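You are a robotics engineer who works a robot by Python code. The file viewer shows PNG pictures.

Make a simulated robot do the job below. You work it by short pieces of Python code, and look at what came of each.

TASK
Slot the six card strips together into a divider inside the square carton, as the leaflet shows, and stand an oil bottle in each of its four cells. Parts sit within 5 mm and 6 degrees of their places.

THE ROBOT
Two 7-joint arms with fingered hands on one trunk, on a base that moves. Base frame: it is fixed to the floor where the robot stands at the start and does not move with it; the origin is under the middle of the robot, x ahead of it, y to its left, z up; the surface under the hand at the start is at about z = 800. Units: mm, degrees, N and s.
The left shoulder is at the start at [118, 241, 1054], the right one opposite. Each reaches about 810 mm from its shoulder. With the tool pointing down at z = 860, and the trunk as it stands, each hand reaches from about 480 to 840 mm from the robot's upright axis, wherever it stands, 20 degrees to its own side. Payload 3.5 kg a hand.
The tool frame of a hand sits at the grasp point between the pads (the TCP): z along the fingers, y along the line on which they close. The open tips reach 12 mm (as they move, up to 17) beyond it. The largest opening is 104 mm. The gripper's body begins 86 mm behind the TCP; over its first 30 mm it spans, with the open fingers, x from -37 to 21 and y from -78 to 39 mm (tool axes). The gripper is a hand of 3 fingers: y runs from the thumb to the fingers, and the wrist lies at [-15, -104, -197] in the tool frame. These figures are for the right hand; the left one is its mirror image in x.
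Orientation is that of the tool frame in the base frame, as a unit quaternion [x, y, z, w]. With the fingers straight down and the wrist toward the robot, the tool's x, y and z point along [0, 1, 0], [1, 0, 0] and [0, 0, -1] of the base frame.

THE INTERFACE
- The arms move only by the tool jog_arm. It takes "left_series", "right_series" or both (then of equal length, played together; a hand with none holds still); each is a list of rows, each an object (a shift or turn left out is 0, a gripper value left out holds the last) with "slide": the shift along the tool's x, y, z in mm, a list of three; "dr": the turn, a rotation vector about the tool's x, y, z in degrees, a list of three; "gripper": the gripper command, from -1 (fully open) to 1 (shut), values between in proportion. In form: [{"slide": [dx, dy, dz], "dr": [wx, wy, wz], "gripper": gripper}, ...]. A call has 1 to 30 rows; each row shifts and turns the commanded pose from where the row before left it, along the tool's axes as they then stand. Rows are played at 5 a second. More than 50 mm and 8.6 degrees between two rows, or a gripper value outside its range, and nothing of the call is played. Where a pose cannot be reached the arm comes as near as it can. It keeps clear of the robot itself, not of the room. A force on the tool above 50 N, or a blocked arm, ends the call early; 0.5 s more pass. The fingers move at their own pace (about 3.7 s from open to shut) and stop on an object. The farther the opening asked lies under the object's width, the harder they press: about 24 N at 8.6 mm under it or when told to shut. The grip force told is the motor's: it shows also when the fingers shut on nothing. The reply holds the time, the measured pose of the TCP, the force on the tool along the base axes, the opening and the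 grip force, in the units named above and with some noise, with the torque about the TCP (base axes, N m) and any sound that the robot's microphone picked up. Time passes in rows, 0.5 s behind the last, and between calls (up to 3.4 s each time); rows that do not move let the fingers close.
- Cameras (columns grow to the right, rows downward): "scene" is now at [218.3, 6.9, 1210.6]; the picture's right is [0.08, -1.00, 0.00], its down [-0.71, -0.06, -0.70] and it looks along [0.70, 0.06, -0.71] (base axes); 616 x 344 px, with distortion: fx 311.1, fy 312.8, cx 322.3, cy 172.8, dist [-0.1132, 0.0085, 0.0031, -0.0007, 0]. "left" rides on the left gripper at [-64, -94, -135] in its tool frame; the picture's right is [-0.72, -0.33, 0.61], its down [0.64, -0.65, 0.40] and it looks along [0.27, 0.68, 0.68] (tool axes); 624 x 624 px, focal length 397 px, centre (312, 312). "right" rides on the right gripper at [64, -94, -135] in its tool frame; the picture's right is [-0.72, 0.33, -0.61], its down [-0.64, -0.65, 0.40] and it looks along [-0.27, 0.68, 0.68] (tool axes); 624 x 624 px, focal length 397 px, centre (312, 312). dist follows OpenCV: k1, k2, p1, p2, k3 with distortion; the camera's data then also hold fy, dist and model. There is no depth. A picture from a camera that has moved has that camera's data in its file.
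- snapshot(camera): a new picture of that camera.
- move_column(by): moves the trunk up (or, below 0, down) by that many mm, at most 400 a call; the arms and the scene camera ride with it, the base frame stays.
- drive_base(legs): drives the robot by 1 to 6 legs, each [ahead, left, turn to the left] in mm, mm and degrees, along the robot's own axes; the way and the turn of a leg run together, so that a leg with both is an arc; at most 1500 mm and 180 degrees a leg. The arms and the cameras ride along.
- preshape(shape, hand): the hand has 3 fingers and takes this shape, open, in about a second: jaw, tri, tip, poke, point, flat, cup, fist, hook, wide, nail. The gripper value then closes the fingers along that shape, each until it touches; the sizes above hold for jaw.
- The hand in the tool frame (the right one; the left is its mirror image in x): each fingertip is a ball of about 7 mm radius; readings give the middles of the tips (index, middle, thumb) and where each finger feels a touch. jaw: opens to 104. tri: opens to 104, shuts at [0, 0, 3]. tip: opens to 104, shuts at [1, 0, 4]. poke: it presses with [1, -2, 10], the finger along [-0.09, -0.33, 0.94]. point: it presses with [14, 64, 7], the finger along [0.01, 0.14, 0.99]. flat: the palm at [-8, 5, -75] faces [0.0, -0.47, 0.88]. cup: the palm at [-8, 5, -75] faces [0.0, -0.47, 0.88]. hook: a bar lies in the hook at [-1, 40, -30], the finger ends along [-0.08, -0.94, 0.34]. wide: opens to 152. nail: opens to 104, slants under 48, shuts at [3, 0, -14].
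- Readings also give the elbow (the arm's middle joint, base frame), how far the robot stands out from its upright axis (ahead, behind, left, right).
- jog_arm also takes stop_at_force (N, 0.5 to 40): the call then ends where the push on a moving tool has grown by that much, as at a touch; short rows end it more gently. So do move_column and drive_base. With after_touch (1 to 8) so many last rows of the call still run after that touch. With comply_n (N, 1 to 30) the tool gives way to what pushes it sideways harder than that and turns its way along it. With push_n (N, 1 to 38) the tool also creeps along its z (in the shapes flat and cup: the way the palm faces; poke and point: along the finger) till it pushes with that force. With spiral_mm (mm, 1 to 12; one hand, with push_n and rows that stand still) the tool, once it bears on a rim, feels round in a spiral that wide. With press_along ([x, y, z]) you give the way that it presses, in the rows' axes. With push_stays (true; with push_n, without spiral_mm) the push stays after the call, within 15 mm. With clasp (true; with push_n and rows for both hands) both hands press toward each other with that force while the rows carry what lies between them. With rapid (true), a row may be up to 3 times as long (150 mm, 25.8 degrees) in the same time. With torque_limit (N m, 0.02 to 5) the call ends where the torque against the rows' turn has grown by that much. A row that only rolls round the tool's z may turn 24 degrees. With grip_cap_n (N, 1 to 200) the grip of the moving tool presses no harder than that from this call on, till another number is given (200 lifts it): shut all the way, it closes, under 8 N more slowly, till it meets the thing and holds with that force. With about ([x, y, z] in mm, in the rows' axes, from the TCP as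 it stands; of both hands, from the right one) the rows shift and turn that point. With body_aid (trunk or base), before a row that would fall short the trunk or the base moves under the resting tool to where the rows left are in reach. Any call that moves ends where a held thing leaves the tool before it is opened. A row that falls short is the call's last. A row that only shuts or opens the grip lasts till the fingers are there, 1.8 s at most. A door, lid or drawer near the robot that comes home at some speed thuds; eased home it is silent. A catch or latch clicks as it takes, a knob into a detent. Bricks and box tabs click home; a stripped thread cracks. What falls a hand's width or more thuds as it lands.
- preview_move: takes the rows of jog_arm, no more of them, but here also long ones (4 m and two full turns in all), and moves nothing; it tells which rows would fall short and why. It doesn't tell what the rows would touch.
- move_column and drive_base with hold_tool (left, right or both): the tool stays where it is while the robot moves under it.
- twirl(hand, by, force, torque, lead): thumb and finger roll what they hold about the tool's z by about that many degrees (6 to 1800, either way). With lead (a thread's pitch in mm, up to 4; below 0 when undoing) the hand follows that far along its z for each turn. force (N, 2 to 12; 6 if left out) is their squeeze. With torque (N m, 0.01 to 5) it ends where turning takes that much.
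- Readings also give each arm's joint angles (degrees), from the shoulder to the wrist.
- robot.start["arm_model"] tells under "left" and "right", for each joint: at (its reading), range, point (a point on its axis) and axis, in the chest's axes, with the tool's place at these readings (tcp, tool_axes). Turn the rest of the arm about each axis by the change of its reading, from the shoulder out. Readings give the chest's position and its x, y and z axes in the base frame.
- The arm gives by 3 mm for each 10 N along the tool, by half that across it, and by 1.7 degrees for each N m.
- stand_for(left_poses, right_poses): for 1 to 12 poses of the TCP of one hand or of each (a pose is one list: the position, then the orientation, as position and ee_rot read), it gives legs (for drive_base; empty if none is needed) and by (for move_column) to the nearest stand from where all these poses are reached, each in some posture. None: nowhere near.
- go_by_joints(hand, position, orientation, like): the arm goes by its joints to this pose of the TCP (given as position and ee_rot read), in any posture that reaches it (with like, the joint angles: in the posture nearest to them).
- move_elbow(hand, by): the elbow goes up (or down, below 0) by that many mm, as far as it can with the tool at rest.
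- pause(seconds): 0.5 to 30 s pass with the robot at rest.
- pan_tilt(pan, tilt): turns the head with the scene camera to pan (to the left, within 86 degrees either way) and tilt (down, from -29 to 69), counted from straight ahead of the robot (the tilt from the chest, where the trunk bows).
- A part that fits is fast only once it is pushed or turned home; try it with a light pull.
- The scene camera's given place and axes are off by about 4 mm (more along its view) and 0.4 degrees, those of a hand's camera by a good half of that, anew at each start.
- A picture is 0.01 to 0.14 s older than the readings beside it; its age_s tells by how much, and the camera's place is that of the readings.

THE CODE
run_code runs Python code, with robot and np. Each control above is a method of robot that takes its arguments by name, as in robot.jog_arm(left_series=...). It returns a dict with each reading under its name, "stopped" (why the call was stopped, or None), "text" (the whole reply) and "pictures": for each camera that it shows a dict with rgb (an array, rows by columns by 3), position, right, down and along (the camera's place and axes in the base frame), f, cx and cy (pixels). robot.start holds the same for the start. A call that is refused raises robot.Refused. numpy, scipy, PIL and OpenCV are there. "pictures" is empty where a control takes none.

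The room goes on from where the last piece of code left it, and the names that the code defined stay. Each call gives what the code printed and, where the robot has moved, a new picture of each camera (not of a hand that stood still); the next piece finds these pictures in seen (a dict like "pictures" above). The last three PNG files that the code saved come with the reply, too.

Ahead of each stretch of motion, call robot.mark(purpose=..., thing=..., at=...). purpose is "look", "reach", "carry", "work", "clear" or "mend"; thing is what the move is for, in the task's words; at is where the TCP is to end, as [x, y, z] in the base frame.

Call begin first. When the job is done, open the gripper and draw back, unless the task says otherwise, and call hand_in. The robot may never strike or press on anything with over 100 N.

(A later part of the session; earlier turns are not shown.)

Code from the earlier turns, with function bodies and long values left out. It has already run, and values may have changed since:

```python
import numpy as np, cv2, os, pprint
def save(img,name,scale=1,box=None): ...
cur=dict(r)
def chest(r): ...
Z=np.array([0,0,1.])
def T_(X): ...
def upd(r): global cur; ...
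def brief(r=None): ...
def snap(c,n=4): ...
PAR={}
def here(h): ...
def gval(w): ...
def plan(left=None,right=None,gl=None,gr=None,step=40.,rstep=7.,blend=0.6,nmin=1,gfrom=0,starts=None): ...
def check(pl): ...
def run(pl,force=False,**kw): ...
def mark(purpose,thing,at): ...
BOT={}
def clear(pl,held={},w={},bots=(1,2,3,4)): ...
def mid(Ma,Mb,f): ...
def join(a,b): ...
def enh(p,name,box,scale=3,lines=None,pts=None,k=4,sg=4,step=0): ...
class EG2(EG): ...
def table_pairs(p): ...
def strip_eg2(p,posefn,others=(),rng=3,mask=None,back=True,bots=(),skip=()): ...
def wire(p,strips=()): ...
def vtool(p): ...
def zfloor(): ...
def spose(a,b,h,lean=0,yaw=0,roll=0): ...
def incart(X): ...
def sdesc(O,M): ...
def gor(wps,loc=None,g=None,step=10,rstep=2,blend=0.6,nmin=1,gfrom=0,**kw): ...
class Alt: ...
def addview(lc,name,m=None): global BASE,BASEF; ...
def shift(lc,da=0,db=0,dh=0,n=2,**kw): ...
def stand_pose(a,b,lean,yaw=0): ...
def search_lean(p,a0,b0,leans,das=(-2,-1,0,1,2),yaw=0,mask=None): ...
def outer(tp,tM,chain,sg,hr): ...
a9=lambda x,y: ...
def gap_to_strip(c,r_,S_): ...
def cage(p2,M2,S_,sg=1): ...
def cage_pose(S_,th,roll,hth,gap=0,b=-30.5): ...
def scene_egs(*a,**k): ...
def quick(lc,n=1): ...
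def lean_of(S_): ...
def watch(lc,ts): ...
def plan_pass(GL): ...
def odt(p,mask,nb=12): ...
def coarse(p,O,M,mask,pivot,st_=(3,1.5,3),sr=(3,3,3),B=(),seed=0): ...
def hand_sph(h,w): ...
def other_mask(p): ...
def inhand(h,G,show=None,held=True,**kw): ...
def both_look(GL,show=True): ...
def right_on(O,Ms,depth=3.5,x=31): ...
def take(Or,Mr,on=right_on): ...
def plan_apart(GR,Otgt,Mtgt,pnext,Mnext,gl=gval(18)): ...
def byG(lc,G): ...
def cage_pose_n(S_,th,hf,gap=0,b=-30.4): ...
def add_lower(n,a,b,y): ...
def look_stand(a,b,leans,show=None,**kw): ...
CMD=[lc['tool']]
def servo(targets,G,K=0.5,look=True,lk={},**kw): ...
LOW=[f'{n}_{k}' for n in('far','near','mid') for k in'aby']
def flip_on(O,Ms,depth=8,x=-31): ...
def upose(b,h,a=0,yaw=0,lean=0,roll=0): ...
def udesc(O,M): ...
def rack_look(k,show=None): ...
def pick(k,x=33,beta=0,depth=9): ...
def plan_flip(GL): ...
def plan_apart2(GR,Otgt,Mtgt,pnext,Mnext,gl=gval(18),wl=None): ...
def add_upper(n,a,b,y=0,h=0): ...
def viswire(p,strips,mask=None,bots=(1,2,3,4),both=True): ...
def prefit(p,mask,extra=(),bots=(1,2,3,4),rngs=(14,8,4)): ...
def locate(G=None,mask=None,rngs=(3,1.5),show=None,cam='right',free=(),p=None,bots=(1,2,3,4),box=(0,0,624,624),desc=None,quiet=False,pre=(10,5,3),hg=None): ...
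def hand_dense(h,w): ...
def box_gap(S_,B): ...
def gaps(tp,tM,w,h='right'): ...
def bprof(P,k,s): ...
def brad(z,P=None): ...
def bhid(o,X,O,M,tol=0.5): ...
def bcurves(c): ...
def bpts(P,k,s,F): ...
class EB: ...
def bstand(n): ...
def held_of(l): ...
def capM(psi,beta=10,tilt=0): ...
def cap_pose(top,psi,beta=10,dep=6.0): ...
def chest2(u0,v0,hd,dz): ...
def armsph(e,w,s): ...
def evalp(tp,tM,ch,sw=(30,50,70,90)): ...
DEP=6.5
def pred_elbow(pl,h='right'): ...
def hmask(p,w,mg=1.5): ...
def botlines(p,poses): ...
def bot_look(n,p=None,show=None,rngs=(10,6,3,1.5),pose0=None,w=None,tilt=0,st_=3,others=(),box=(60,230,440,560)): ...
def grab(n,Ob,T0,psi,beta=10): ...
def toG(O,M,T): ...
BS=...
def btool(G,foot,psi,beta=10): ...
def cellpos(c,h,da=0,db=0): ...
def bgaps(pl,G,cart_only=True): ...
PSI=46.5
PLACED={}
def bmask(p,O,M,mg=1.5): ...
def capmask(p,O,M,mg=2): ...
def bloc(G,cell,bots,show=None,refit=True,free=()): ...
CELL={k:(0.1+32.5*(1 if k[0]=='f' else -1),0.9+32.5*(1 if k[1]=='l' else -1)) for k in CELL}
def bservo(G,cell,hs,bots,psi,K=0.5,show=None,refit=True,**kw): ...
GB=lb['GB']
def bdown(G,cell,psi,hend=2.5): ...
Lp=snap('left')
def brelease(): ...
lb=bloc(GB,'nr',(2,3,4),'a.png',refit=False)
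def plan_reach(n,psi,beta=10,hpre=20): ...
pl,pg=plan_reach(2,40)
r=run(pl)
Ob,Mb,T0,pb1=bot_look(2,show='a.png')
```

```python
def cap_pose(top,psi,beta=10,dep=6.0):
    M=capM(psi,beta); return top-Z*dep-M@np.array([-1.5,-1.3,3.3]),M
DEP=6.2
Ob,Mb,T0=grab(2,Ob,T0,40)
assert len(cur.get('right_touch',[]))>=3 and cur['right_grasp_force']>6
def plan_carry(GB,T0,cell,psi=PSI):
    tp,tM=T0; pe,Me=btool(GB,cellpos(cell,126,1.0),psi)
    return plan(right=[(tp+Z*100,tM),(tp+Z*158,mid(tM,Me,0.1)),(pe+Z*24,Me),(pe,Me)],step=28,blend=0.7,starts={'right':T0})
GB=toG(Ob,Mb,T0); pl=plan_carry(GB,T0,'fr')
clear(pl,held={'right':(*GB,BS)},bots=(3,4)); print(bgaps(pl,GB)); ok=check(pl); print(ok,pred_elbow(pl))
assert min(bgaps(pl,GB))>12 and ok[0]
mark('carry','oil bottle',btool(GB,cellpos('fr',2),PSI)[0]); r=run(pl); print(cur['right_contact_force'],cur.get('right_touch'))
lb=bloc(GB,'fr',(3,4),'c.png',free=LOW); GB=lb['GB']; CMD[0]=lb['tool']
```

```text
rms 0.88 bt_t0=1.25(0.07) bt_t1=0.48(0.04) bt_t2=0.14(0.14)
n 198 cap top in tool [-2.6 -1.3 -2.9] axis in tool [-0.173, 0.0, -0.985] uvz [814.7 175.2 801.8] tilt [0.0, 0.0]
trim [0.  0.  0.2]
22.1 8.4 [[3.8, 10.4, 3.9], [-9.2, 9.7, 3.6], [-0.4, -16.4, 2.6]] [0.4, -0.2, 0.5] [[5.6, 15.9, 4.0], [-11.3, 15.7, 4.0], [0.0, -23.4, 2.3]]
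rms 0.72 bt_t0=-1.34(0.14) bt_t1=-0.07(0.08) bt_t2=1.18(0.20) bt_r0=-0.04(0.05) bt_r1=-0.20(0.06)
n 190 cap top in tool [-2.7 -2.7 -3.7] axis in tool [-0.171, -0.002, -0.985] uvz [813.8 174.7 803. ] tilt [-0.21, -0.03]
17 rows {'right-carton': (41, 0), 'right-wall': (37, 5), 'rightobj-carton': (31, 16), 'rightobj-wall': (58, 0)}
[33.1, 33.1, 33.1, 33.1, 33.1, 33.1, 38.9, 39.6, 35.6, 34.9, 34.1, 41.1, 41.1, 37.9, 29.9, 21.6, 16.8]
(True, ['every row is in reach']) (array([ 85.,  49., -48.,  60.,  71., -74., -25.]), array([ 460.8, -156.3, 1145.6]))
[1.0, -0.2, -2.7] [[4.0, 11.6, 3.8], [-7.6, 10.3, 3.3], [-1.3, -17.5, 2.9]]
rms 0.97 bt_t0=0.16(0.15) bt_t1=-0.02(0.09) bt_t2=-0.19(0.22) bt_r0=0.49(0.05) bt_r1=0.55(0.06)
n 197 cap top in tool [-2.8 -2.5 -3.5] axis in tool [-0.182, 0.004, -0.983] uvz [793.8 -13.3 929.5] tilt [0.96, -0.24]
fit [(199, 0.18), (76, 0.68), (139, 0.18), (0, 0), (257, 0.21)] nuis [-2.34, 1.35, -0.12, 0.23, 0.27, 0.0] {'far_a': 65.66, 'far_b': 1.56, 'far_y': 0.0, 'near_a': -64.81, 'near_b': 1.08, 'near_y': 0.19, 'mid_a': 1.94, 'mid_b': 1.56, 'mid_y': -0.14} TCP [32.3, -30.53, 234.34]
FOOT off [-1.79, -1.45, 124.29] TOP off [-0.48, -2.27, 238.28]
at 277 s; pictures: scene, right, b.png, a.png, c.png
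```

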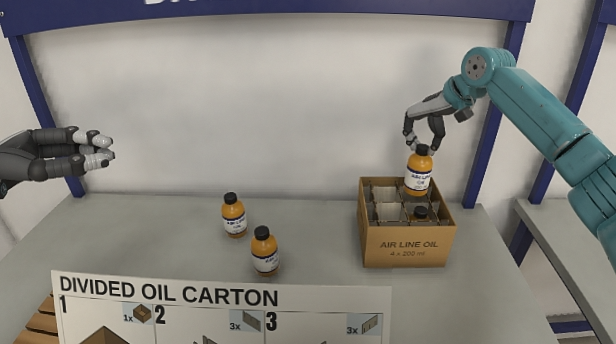

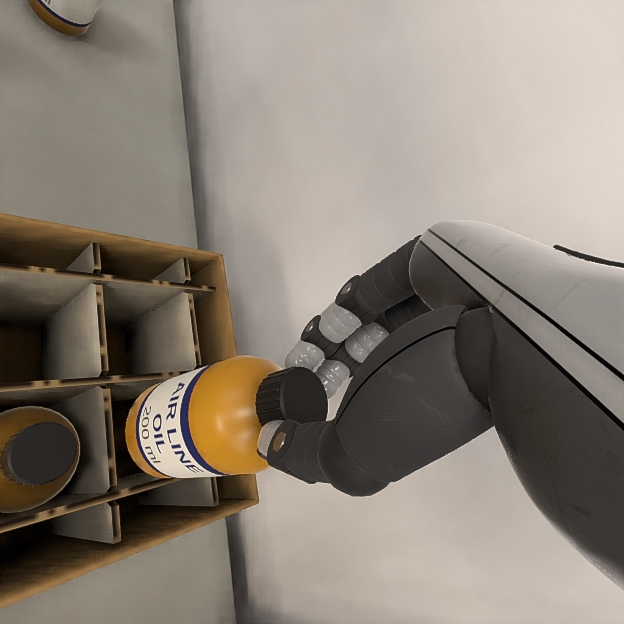

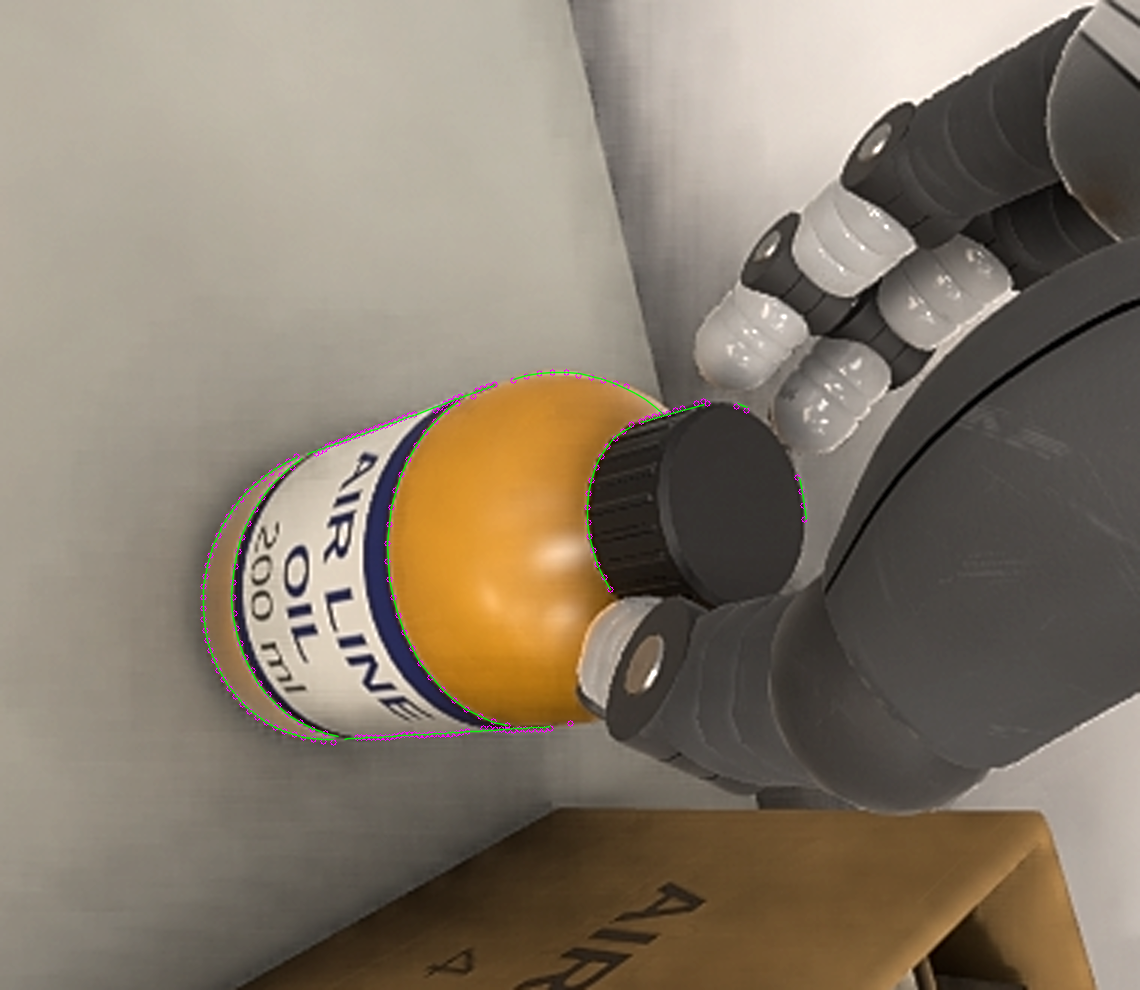

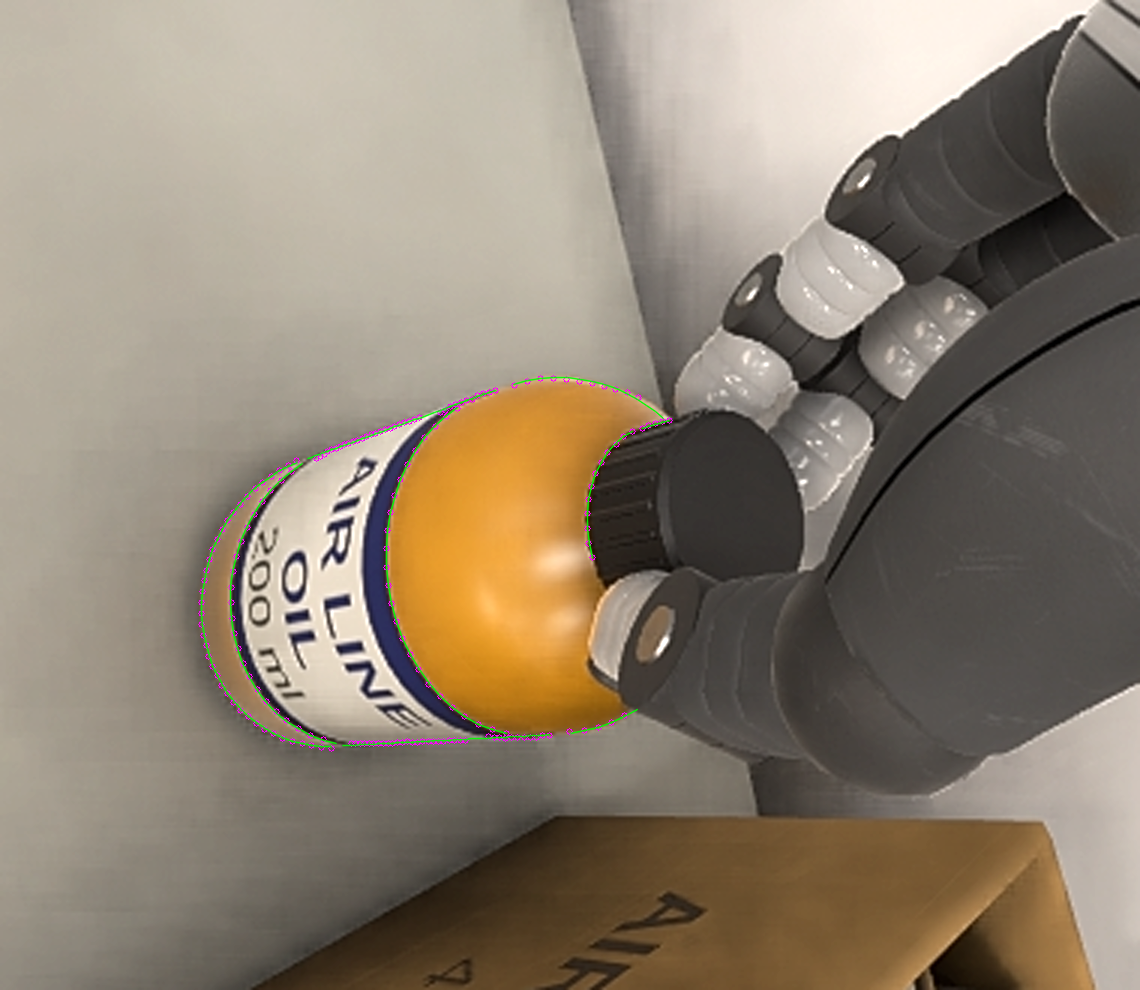

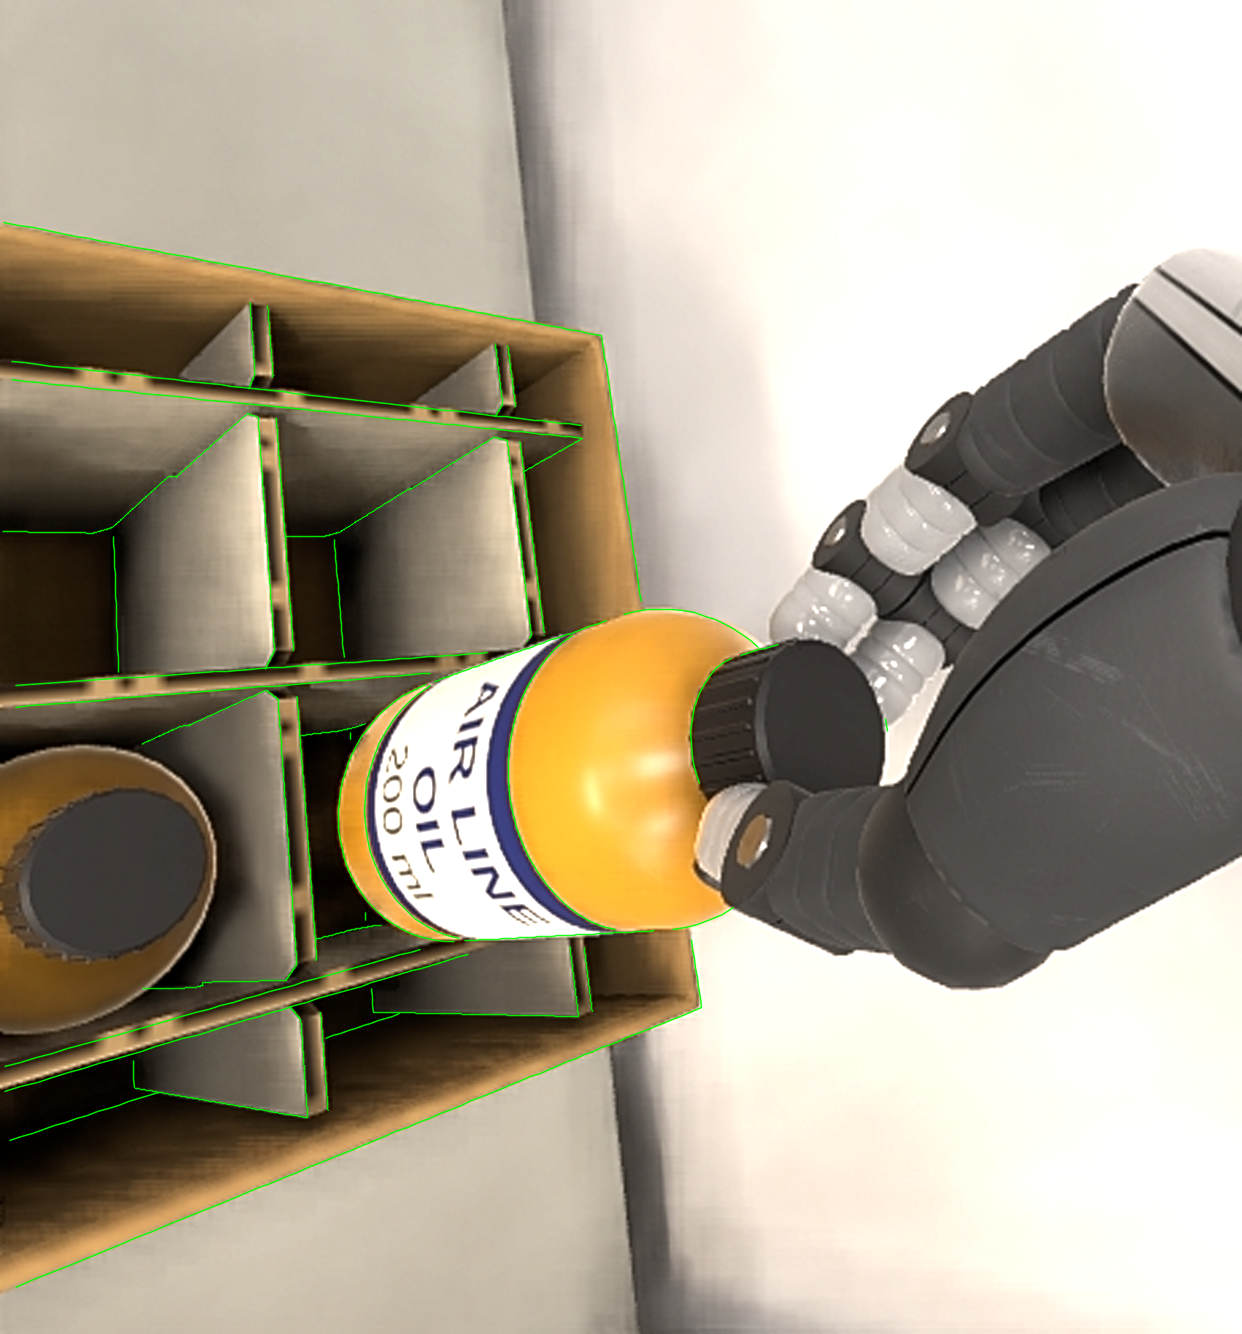

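```python
CELL['fr']=(33.5,-31.2); PAR.update(xm_b=1.5,xl_b=66.5,xr_b=-63.5)
lb=bservo(GB,'fr',(116,95),(3,4),PSI,show='a.png',step=5,rstep=1,stop_at_force=2.5)
if not cur['stopped'] and np.abs(lb['f'][:2]).max()<3 and lb['f'][2]<99:
    GB=lb['GB']; r=bdown(GB,'fr',PSI,hend=0.5)
    lb=bloc(GB,'fr',(3,4),'b.png',refit=False,free=LOW)
```

```text
rms 0.92 bt_t0=-0.25(0.17) bt_t1=0.16(0.09) bt_t2=0.40(0.24) bt_r0=0.29(0.06) bt_r1=-0.08(0.09)
n 174 cap top in tool [-2.7 -2.7 -4. ] axis in tool [-0.186, 0.002, -0.983] uvz [798.8 -11.3 900.1] tilt [-0.07, -0.06]
fit [(218, 0.16), (77, 0.53), (143, 0.2), (0, 0), (244, 0.22)] nuis [-2.24, 0.91, -0.91, 0.16, 0.1, 0.08] {} TCP [34.64, -28.12, 204.67]
FOOT off [0.96, 0.21, 95.05] TOP off [0.61, -0.23, 209.04]
F [-0.7, 0.1, -2.0] [[5.4, 10.8, 3.6], [-7.9, 9.9, 4.1], [-1.3, -16.7, 3.4]]
[0.2, -0.4, -0.7] [[6.6, 11.1, 4.1], [-8.6, 9.4, 3.5], [0.4, -16.5, 2.9]]
fit [(189, 0.24), (1, 0.83), (144, 0.17), (330, 0.27), (324, 0.17)] nuis [-2.7, 0.38, -2.05, -0.07, 0.33, 0.26] {'far_a': 65.09, 'far_b': 1.28, 'far_y': 0.19, 'near_a': -65.52, 'near_b': 2.05, 'near_y': 0.39, 'mid_a': 0.31, 'mid_b': 1.62, 'mid_y': 0.25} TCP [33.05, -28.25, 112.43]
FOOT off [-0.49, -0.78, 2.83] TOP off [-1.01, -0.33, 116.83]
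at 284 s; pictures: scene, right, a.png, b.png
```

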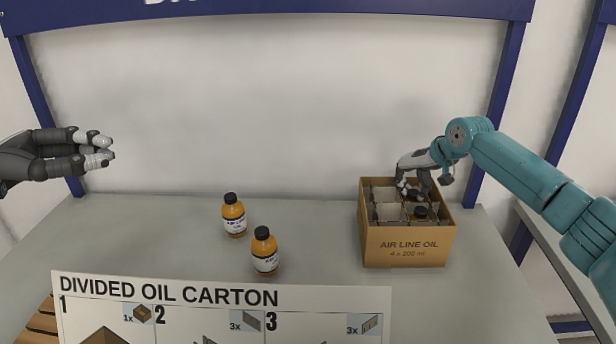

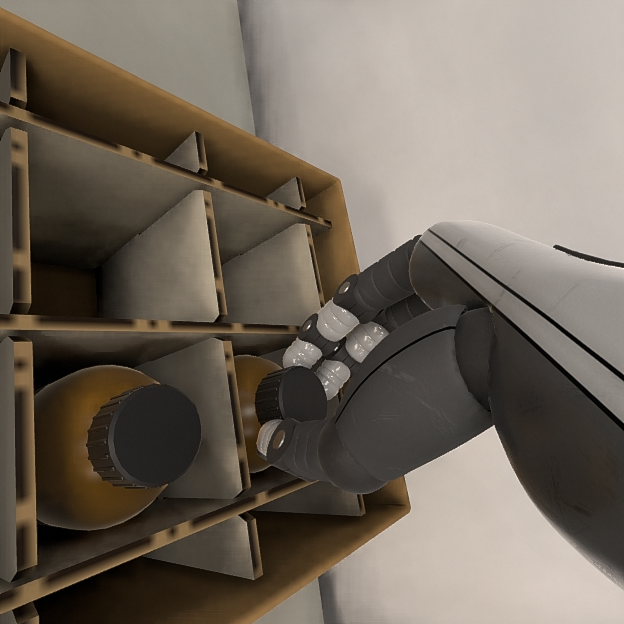

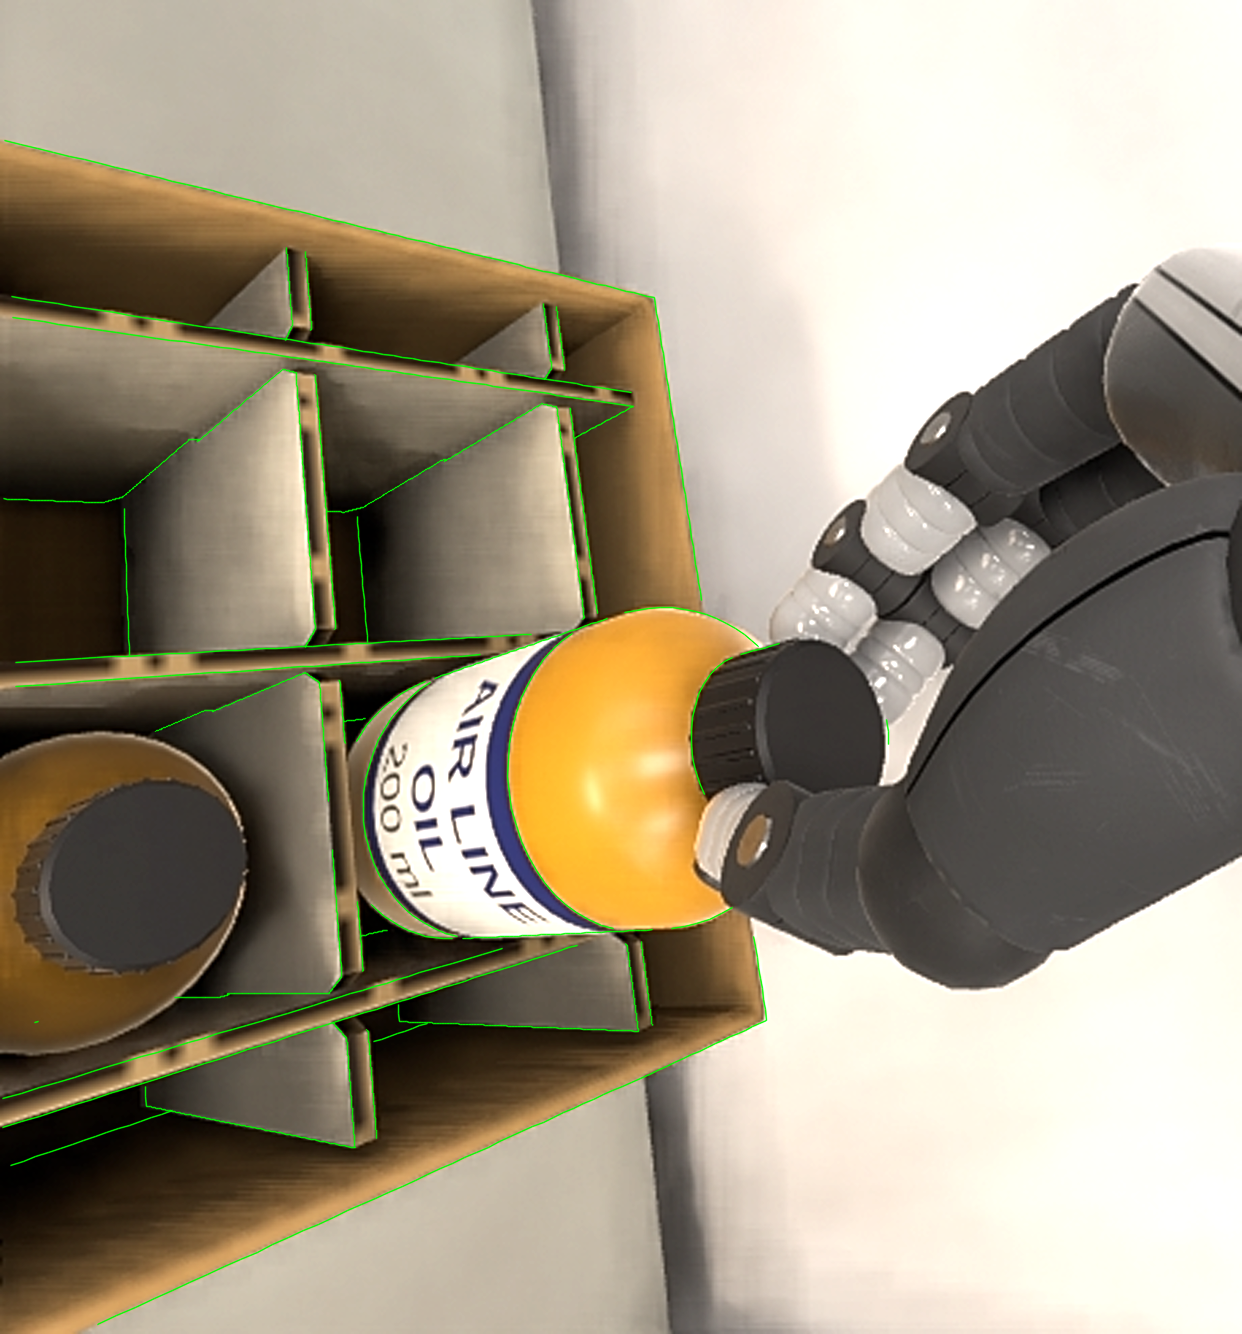

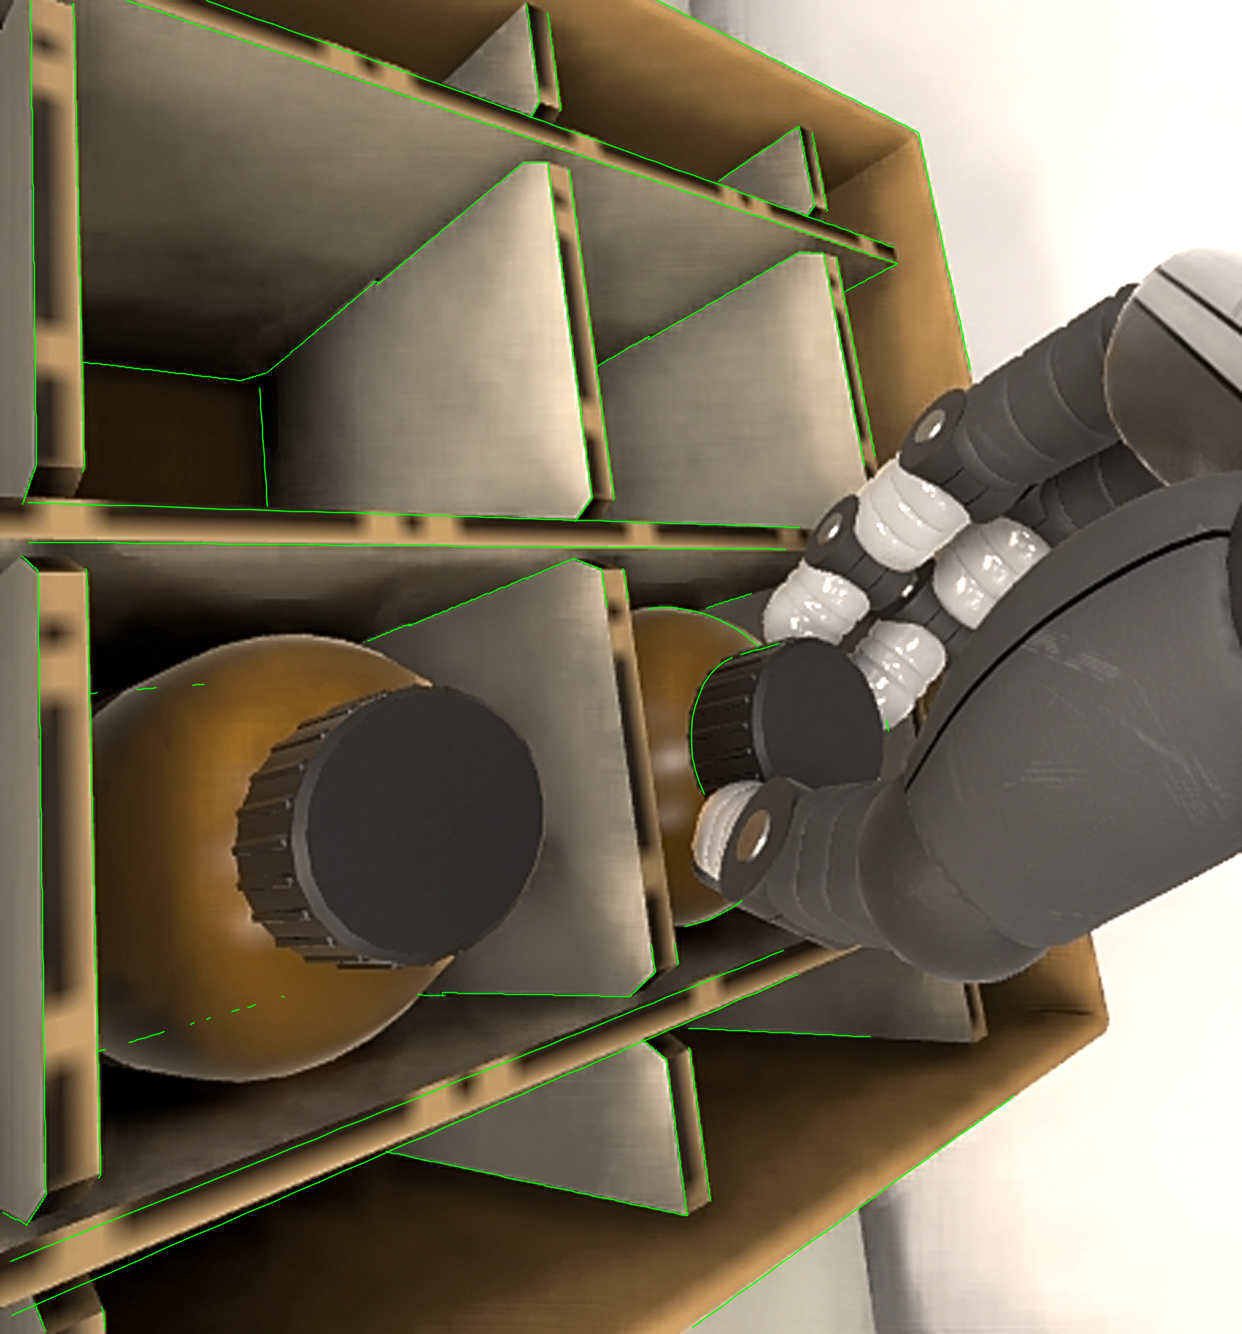

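```python
brelease()
p_=snap('right'); save(np.clip(np.hstack([lb['p']['rgb'][330:490,220:360],p_['rgb'][330:490,220:360]])*1.5,0,255).astype(np.uint8),'a.png',4.5)
PLACED['fr']=(cellpos('fr',0,-0.7,-0.5),np.eye(3))
for psi in(50,58,66):
    pl,pg=plan_reach(3,psi); clear(pl,w={'right':40},bots=(3,4)); print(check(pl),pred_elbow(pl))
    pl2=plan(right=[x for x in pl[1]['right']]+[cap_pose(BOT[3],psi,10,DEP)],blend=0); clear(pl2,w={'right':40},bots=(4,))
```

```text
open 29.2 0.2 [[11.9, 28.4, 0.9], [-15.0, 27.9, 6.2], None] [-1.5, -1.8, -0.3]
20 rows {'right-leaf': (54, 19), 'right-carton': (10, 0), 'right-wall': (52, 0), 'right-bot': (14, 19), 'rightarm-leaf': (46, 19)}
(True, ['every row is in reach']) (array([ 78.,  16., -64.,  73.,  43., -70.,  19.]), array([ 468. ,   12.3, 1082.2]))
15 rows {'right-leaf': (41, 14), 'right-carton': (12, 0), 'right-wall': (52, 0), 'rightarm-leaf': (41, 14)}
20 rows {'right-leaf': (59, 19), 'right-carton': (10, 0), 'right-wall': (52, 0), 'right-bot': (14, 19), 'rightarm-leaf': (52, 19)}
(True, ['every row is in reach']) (array([ 77.,  17., -63.,  73.,  48., -67.,   9.]), array([ 469. ,    5.6, 1082.1]))
15 rows {'right-leaf': (47, 14), 'right-carton': (12, 0), 'right-wall': (52, 0), 'rightarm-leaf': (47, 14)}
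20 rows {'right-leaf': (62, 19), 'right-carton': (10, 0), 'right-wall': (52, 0), 'right-bot': (14, 19), 'rightarm-leaf': (57, 19)}
(True, ['every row is in reach']) (array([ 77.,  18., -62.,  71.,  54., -65.,  -2.]), array([ 469.8,    1.6, 1082.6]))
15 rows {'right-leaf': (50, 14), 'right-carton': (12, 0), 'right-wall': (52, 0), 'rightarm-leaf': (51, 14)}
at 285 s; pictures: scene, right, a.png
```

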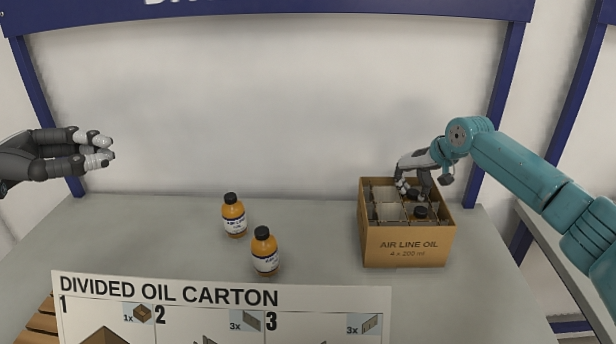

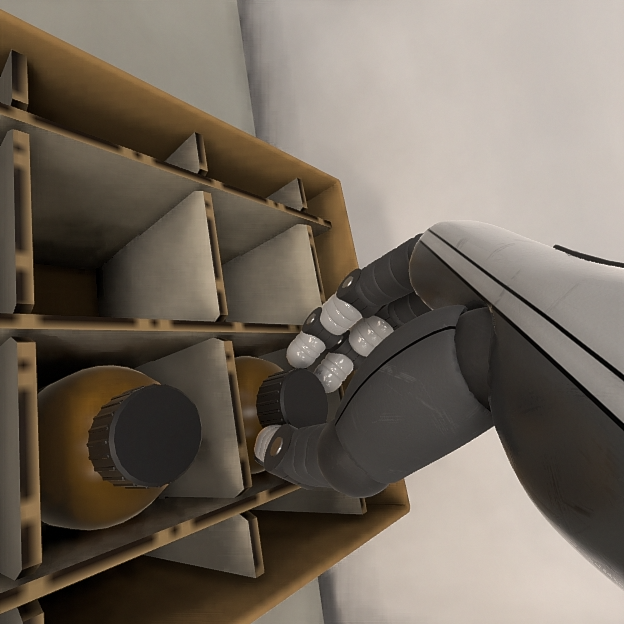

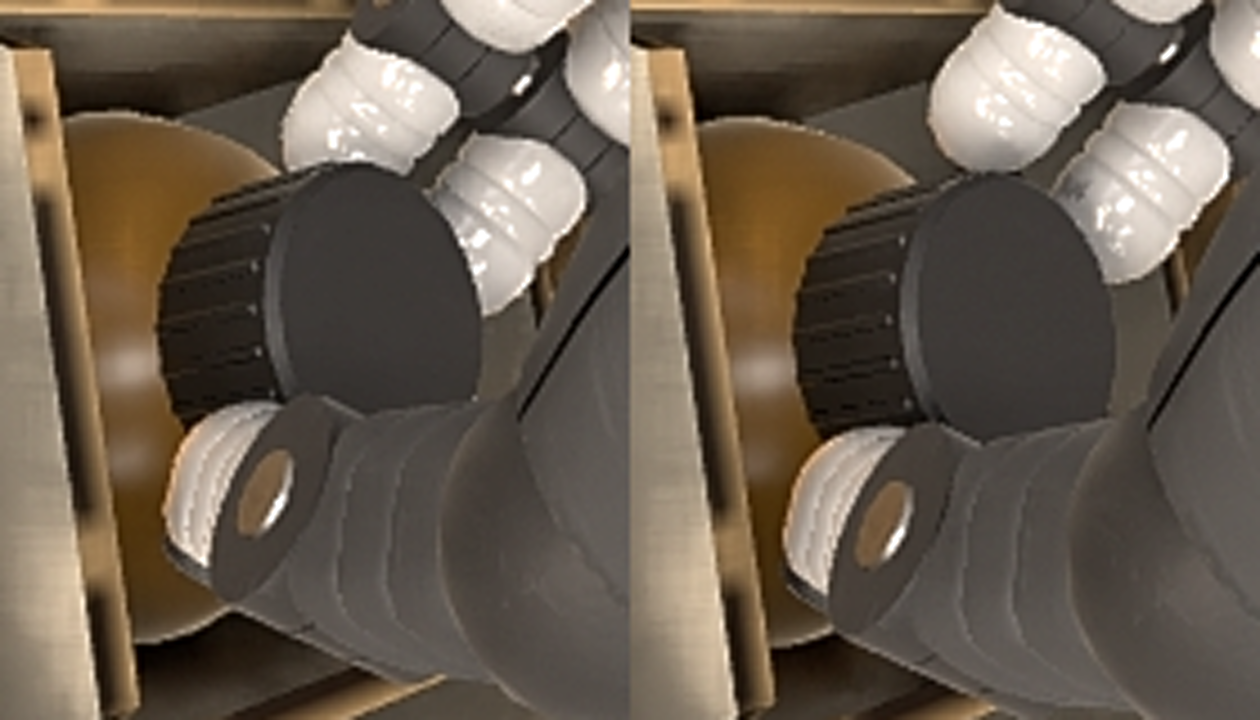

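```python
def plan_reach(n,psi,beta=10,hpre=20,back=1.3):
    tp,tM=here('right'); pg,Mg=cap_pose(BOT[n],psi,beta,DEP); t1=tp-tM[:,1]*back+Z*2
    a=plan(right=[(t1,tM)],starts={'right':(tp,tM)})
    return join(a,plan(right=[(t1+Z*50,tM),(pg+Z*52,Mg),(pg+Z*hpre,Mg)],gr=gval(46),step=28,blend=0.7,gfrom=0.25,starts={'right':(t1,tM)})),pg
pl,pg=plan_reach(3,62); mark('reach','oil bottle',pg); r=run(pl); brief()
Ob,Mb,T0,pb1=bot_look(3,show='a.png')
A=snap('scene'); Lp=snap('left'); save(Lp['rgb'],'b.png',2)
```

```text
t 289.6 stopped None chest [138.8, 139.9, 1180.6] base [82.3, 140.3, 0.2]
left uvz [ 470.1  446.5 1201.6] F [-0.3, -0.4, -0.8] w 16.1 gf 0.0 q [91.0, 66.3, -72.5, 121.6, 75.6, -19.4, 100.6] elbow [  51.3  706.6 1165.8] tips [[-6.1, 15.8, 4.0], [11.1, 15.4, 3.8], [-0.4, -16.5, 3.5]]
right uvz [661.5 331.2 930.6] F [-0.6, -0.4, 0.3] w 43.6 gf 0.1 q [77.6, 17.7, -63.6, 72.1, 51.7, -65.4, 4.6] elbow [ 469.2    3.4 1084.4] tips [[6.5, 31.2, 4.1], [-10.3, 30.0, 3.6], [-0.2, -31.1, 2.7]]
right joints allow a turn about the tool's z of [100.0, -50.0]
rms 0.95 bt_t0=0.34(0.07) bt_t1=0.66(0.03) bt_t2=1.66(0.13)
n 222 cap top in tool [ 0.1  1.1 17.1] axis in tool [-0.171, 0.004, -0.985] uvz [664.1 330.3 801.9] tilt [0.0, 0.0]
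at 290 s; pictures: scene, right, a.png, b.png
```

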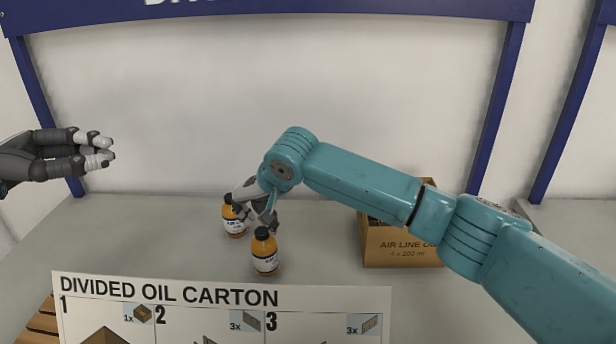

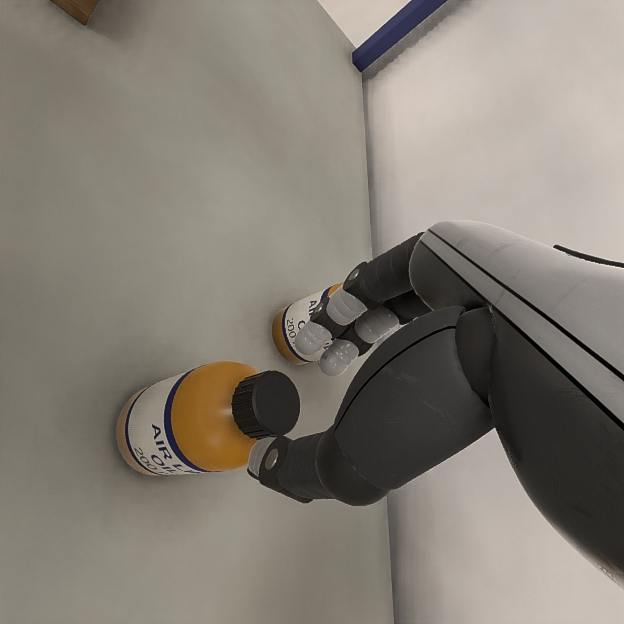

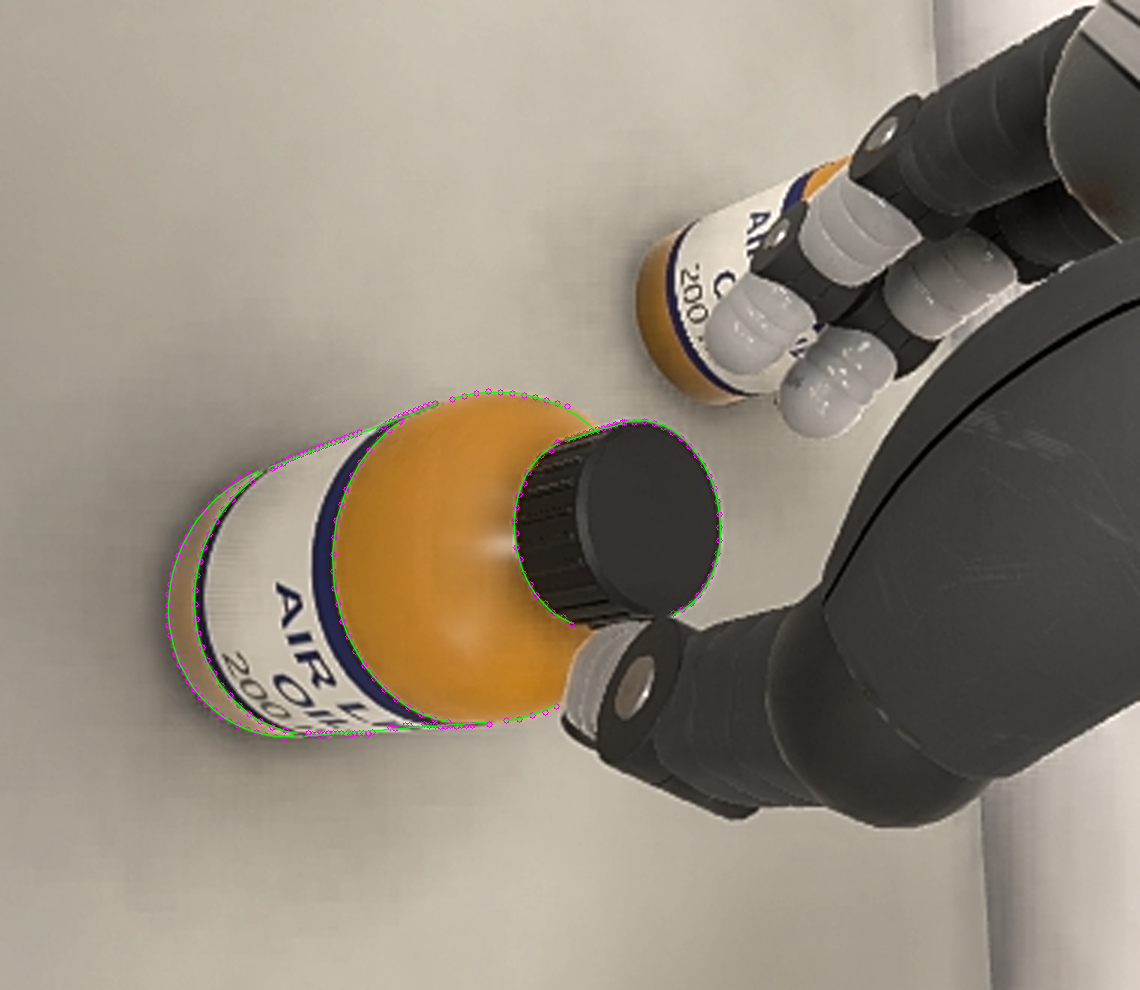

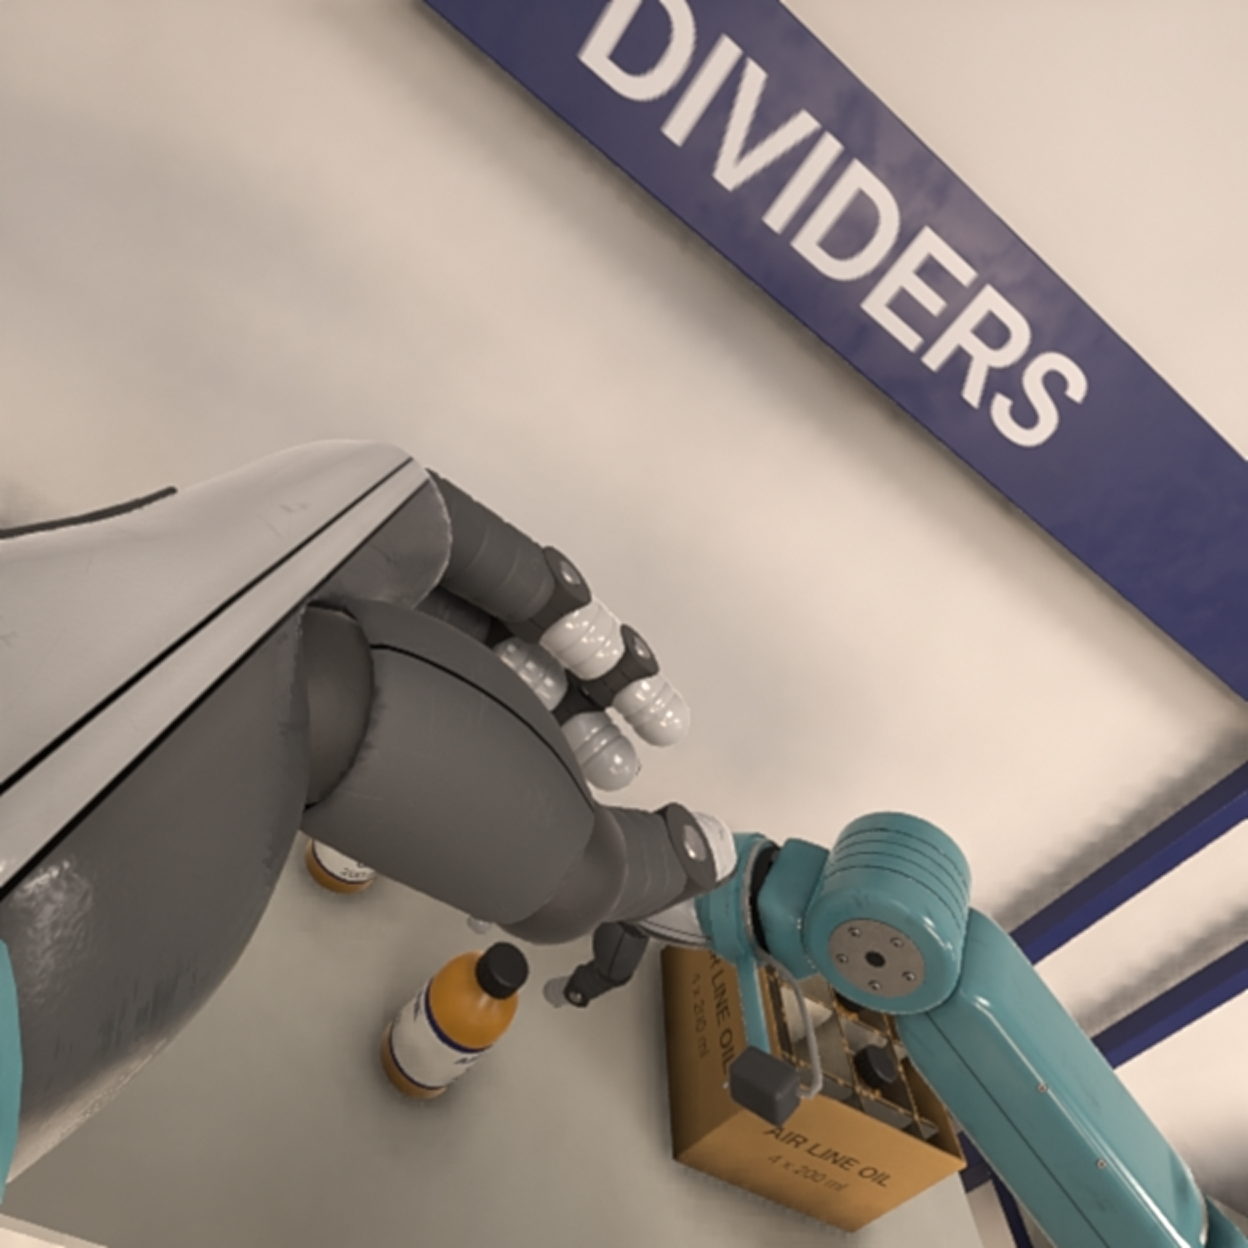

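```python
DEP=5.8
Ob,Mb,T0=grab(3,Ob,T0,62)
assert len(cur.get('right_touch',[]))>=3 and None not in cur['right_touch'] and cur['right_grasp_force']>6
CELL['fl']=(33.4,33.9)
def plan_carry2(GB,T0,cell,psi=PSI):
    tp,tM=T0; pe,Me=btool(GB,cellpos(cell,127,1.5,0.5),psi); m_=tp+(pe-tp)*0.45; m_[2]=pe[2]+25
    return plan(right=[(tp+Z*60,tM),(m_,mid(tM,Me,0.5)),(pe+Z*24,Me),(pe,Me)],step=30,blend=0.9,starts={'right':T0})
GB=toG(Ob,Mb,T0); pl=plan_carry2(GB,T0,'fl')
clear(pl,held={'right':(*GB,BS)},bots=(4,)); print(bgaps(pl,GB)); ok=check(pl); print(ok,pred_elbow(pl))
assert min(bgaps(pl,GB))>12 and ok[0]
mark('carry','oil bottle',btool(GB,cellpos('fl',2),PSI)[0]); r=run(pl); print(cur['right_contact_force'],cur.get('right_touch'))
lb=bloc(GB,'fl',(4,),'c.png',free=LOW); GB=lb['GB']; CMD[0]=lb['tool']
```

```text
rms 0.88 bt_t0=-0.81(0.08) bt_t1=-0.94(0.03) bt_t2=0.48(0.15)
n 187 cap top in tool [-4.  -1.9 -4.8] axis in tool [-0.171, 0.001, -0.985] uvz [663.7 329.1 802.4] tilt [0.0, 0.0]
trim [-1.5 -0.6 -2.1]
20.3 8.1 [[4.9, 11.7, 4.1], [-8.3, 9.6, 3.5], [-0.9, -17.5, 2.7]] [0.7, -0.6, 0.5] [[7.2, 16.2, 3.8], [-11.1, 15.7, 3.7], [-0.5, -22.4, 3.6]]
rms 0.83 bt_t0=-0.81(0.16) bt_t1=0.20(0.05) bt_t2=0.95(0.22) bt_r0=-0.29(0.05) bt_r1=-0.17(0.06)
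n 180 cap top in tool [-1.8 -2.3 -3.8] axis in tool [-0.166, 0.004, -0.986] uvz [663.3 328.6 803.4] tilt [-0.26, 0.21]
17 rows {'right-leaf': (53, 0), 'right-wall': (57, 16), 'rightarm-leaf': (53, 0), 'rightobj-carton': (29, 13)}
[188.8, 188.2, 185.3, 174.2, 155.1, 133.1, 110.8, 90.1, 71.1, 52.0, 35.8, 31.7, 31.2, 29.8, 29.6, 21.7, 17.3]
(True, ['every row is in reach']) (array([ 87.,  42., -51.,  60.,  67., -73., -18.]), array([ 473.3, -122. , 1147.1]))
[0.3, 0.0, -0.9] [[4.8, 11.1, 3.5], [-8.8, 9.5, 3.1], [-0.7, -16.8, 3.6]]
rms 0.90 bt_t0=0.12(0.16) bt_t1=-0.33(0.05) bt_t2=-0.70(0.21) bt_r0=-1.03(0.05) bt_r1=-0.45(0.06)
n 199 cap top in tool [-1.9 -2.4 -3.1] axis in tool [-0.148, 0.009, -0.989] uvz [798.8  52.4 930.3] tilt [-0.49, 1.36]
fit [(117, 0.16), (82, 0.31), (155, 0.17), (0, 0), (200, 0.2)] nuis [-1.2, 1.34, 0.27, 0.05, 0.05, 0.04] {'far_a': 67.0, 'far_b': 1.43, 'far_y': -0.24, 'near_a': -65.52, 'near_b': 2.05, 'near_y': 0.39, 'mid_a': 1.75, 'mid_b': 1.41, 'mid_y': -0.25} TCP [36.31, 37.2, 235.69]
FOOT off [3.23, -1.99, 125.09] TOP off [2.2, 0.6, 239.06]
at 297 s; pictures: scene, right, b.png, a.png, c.png
```

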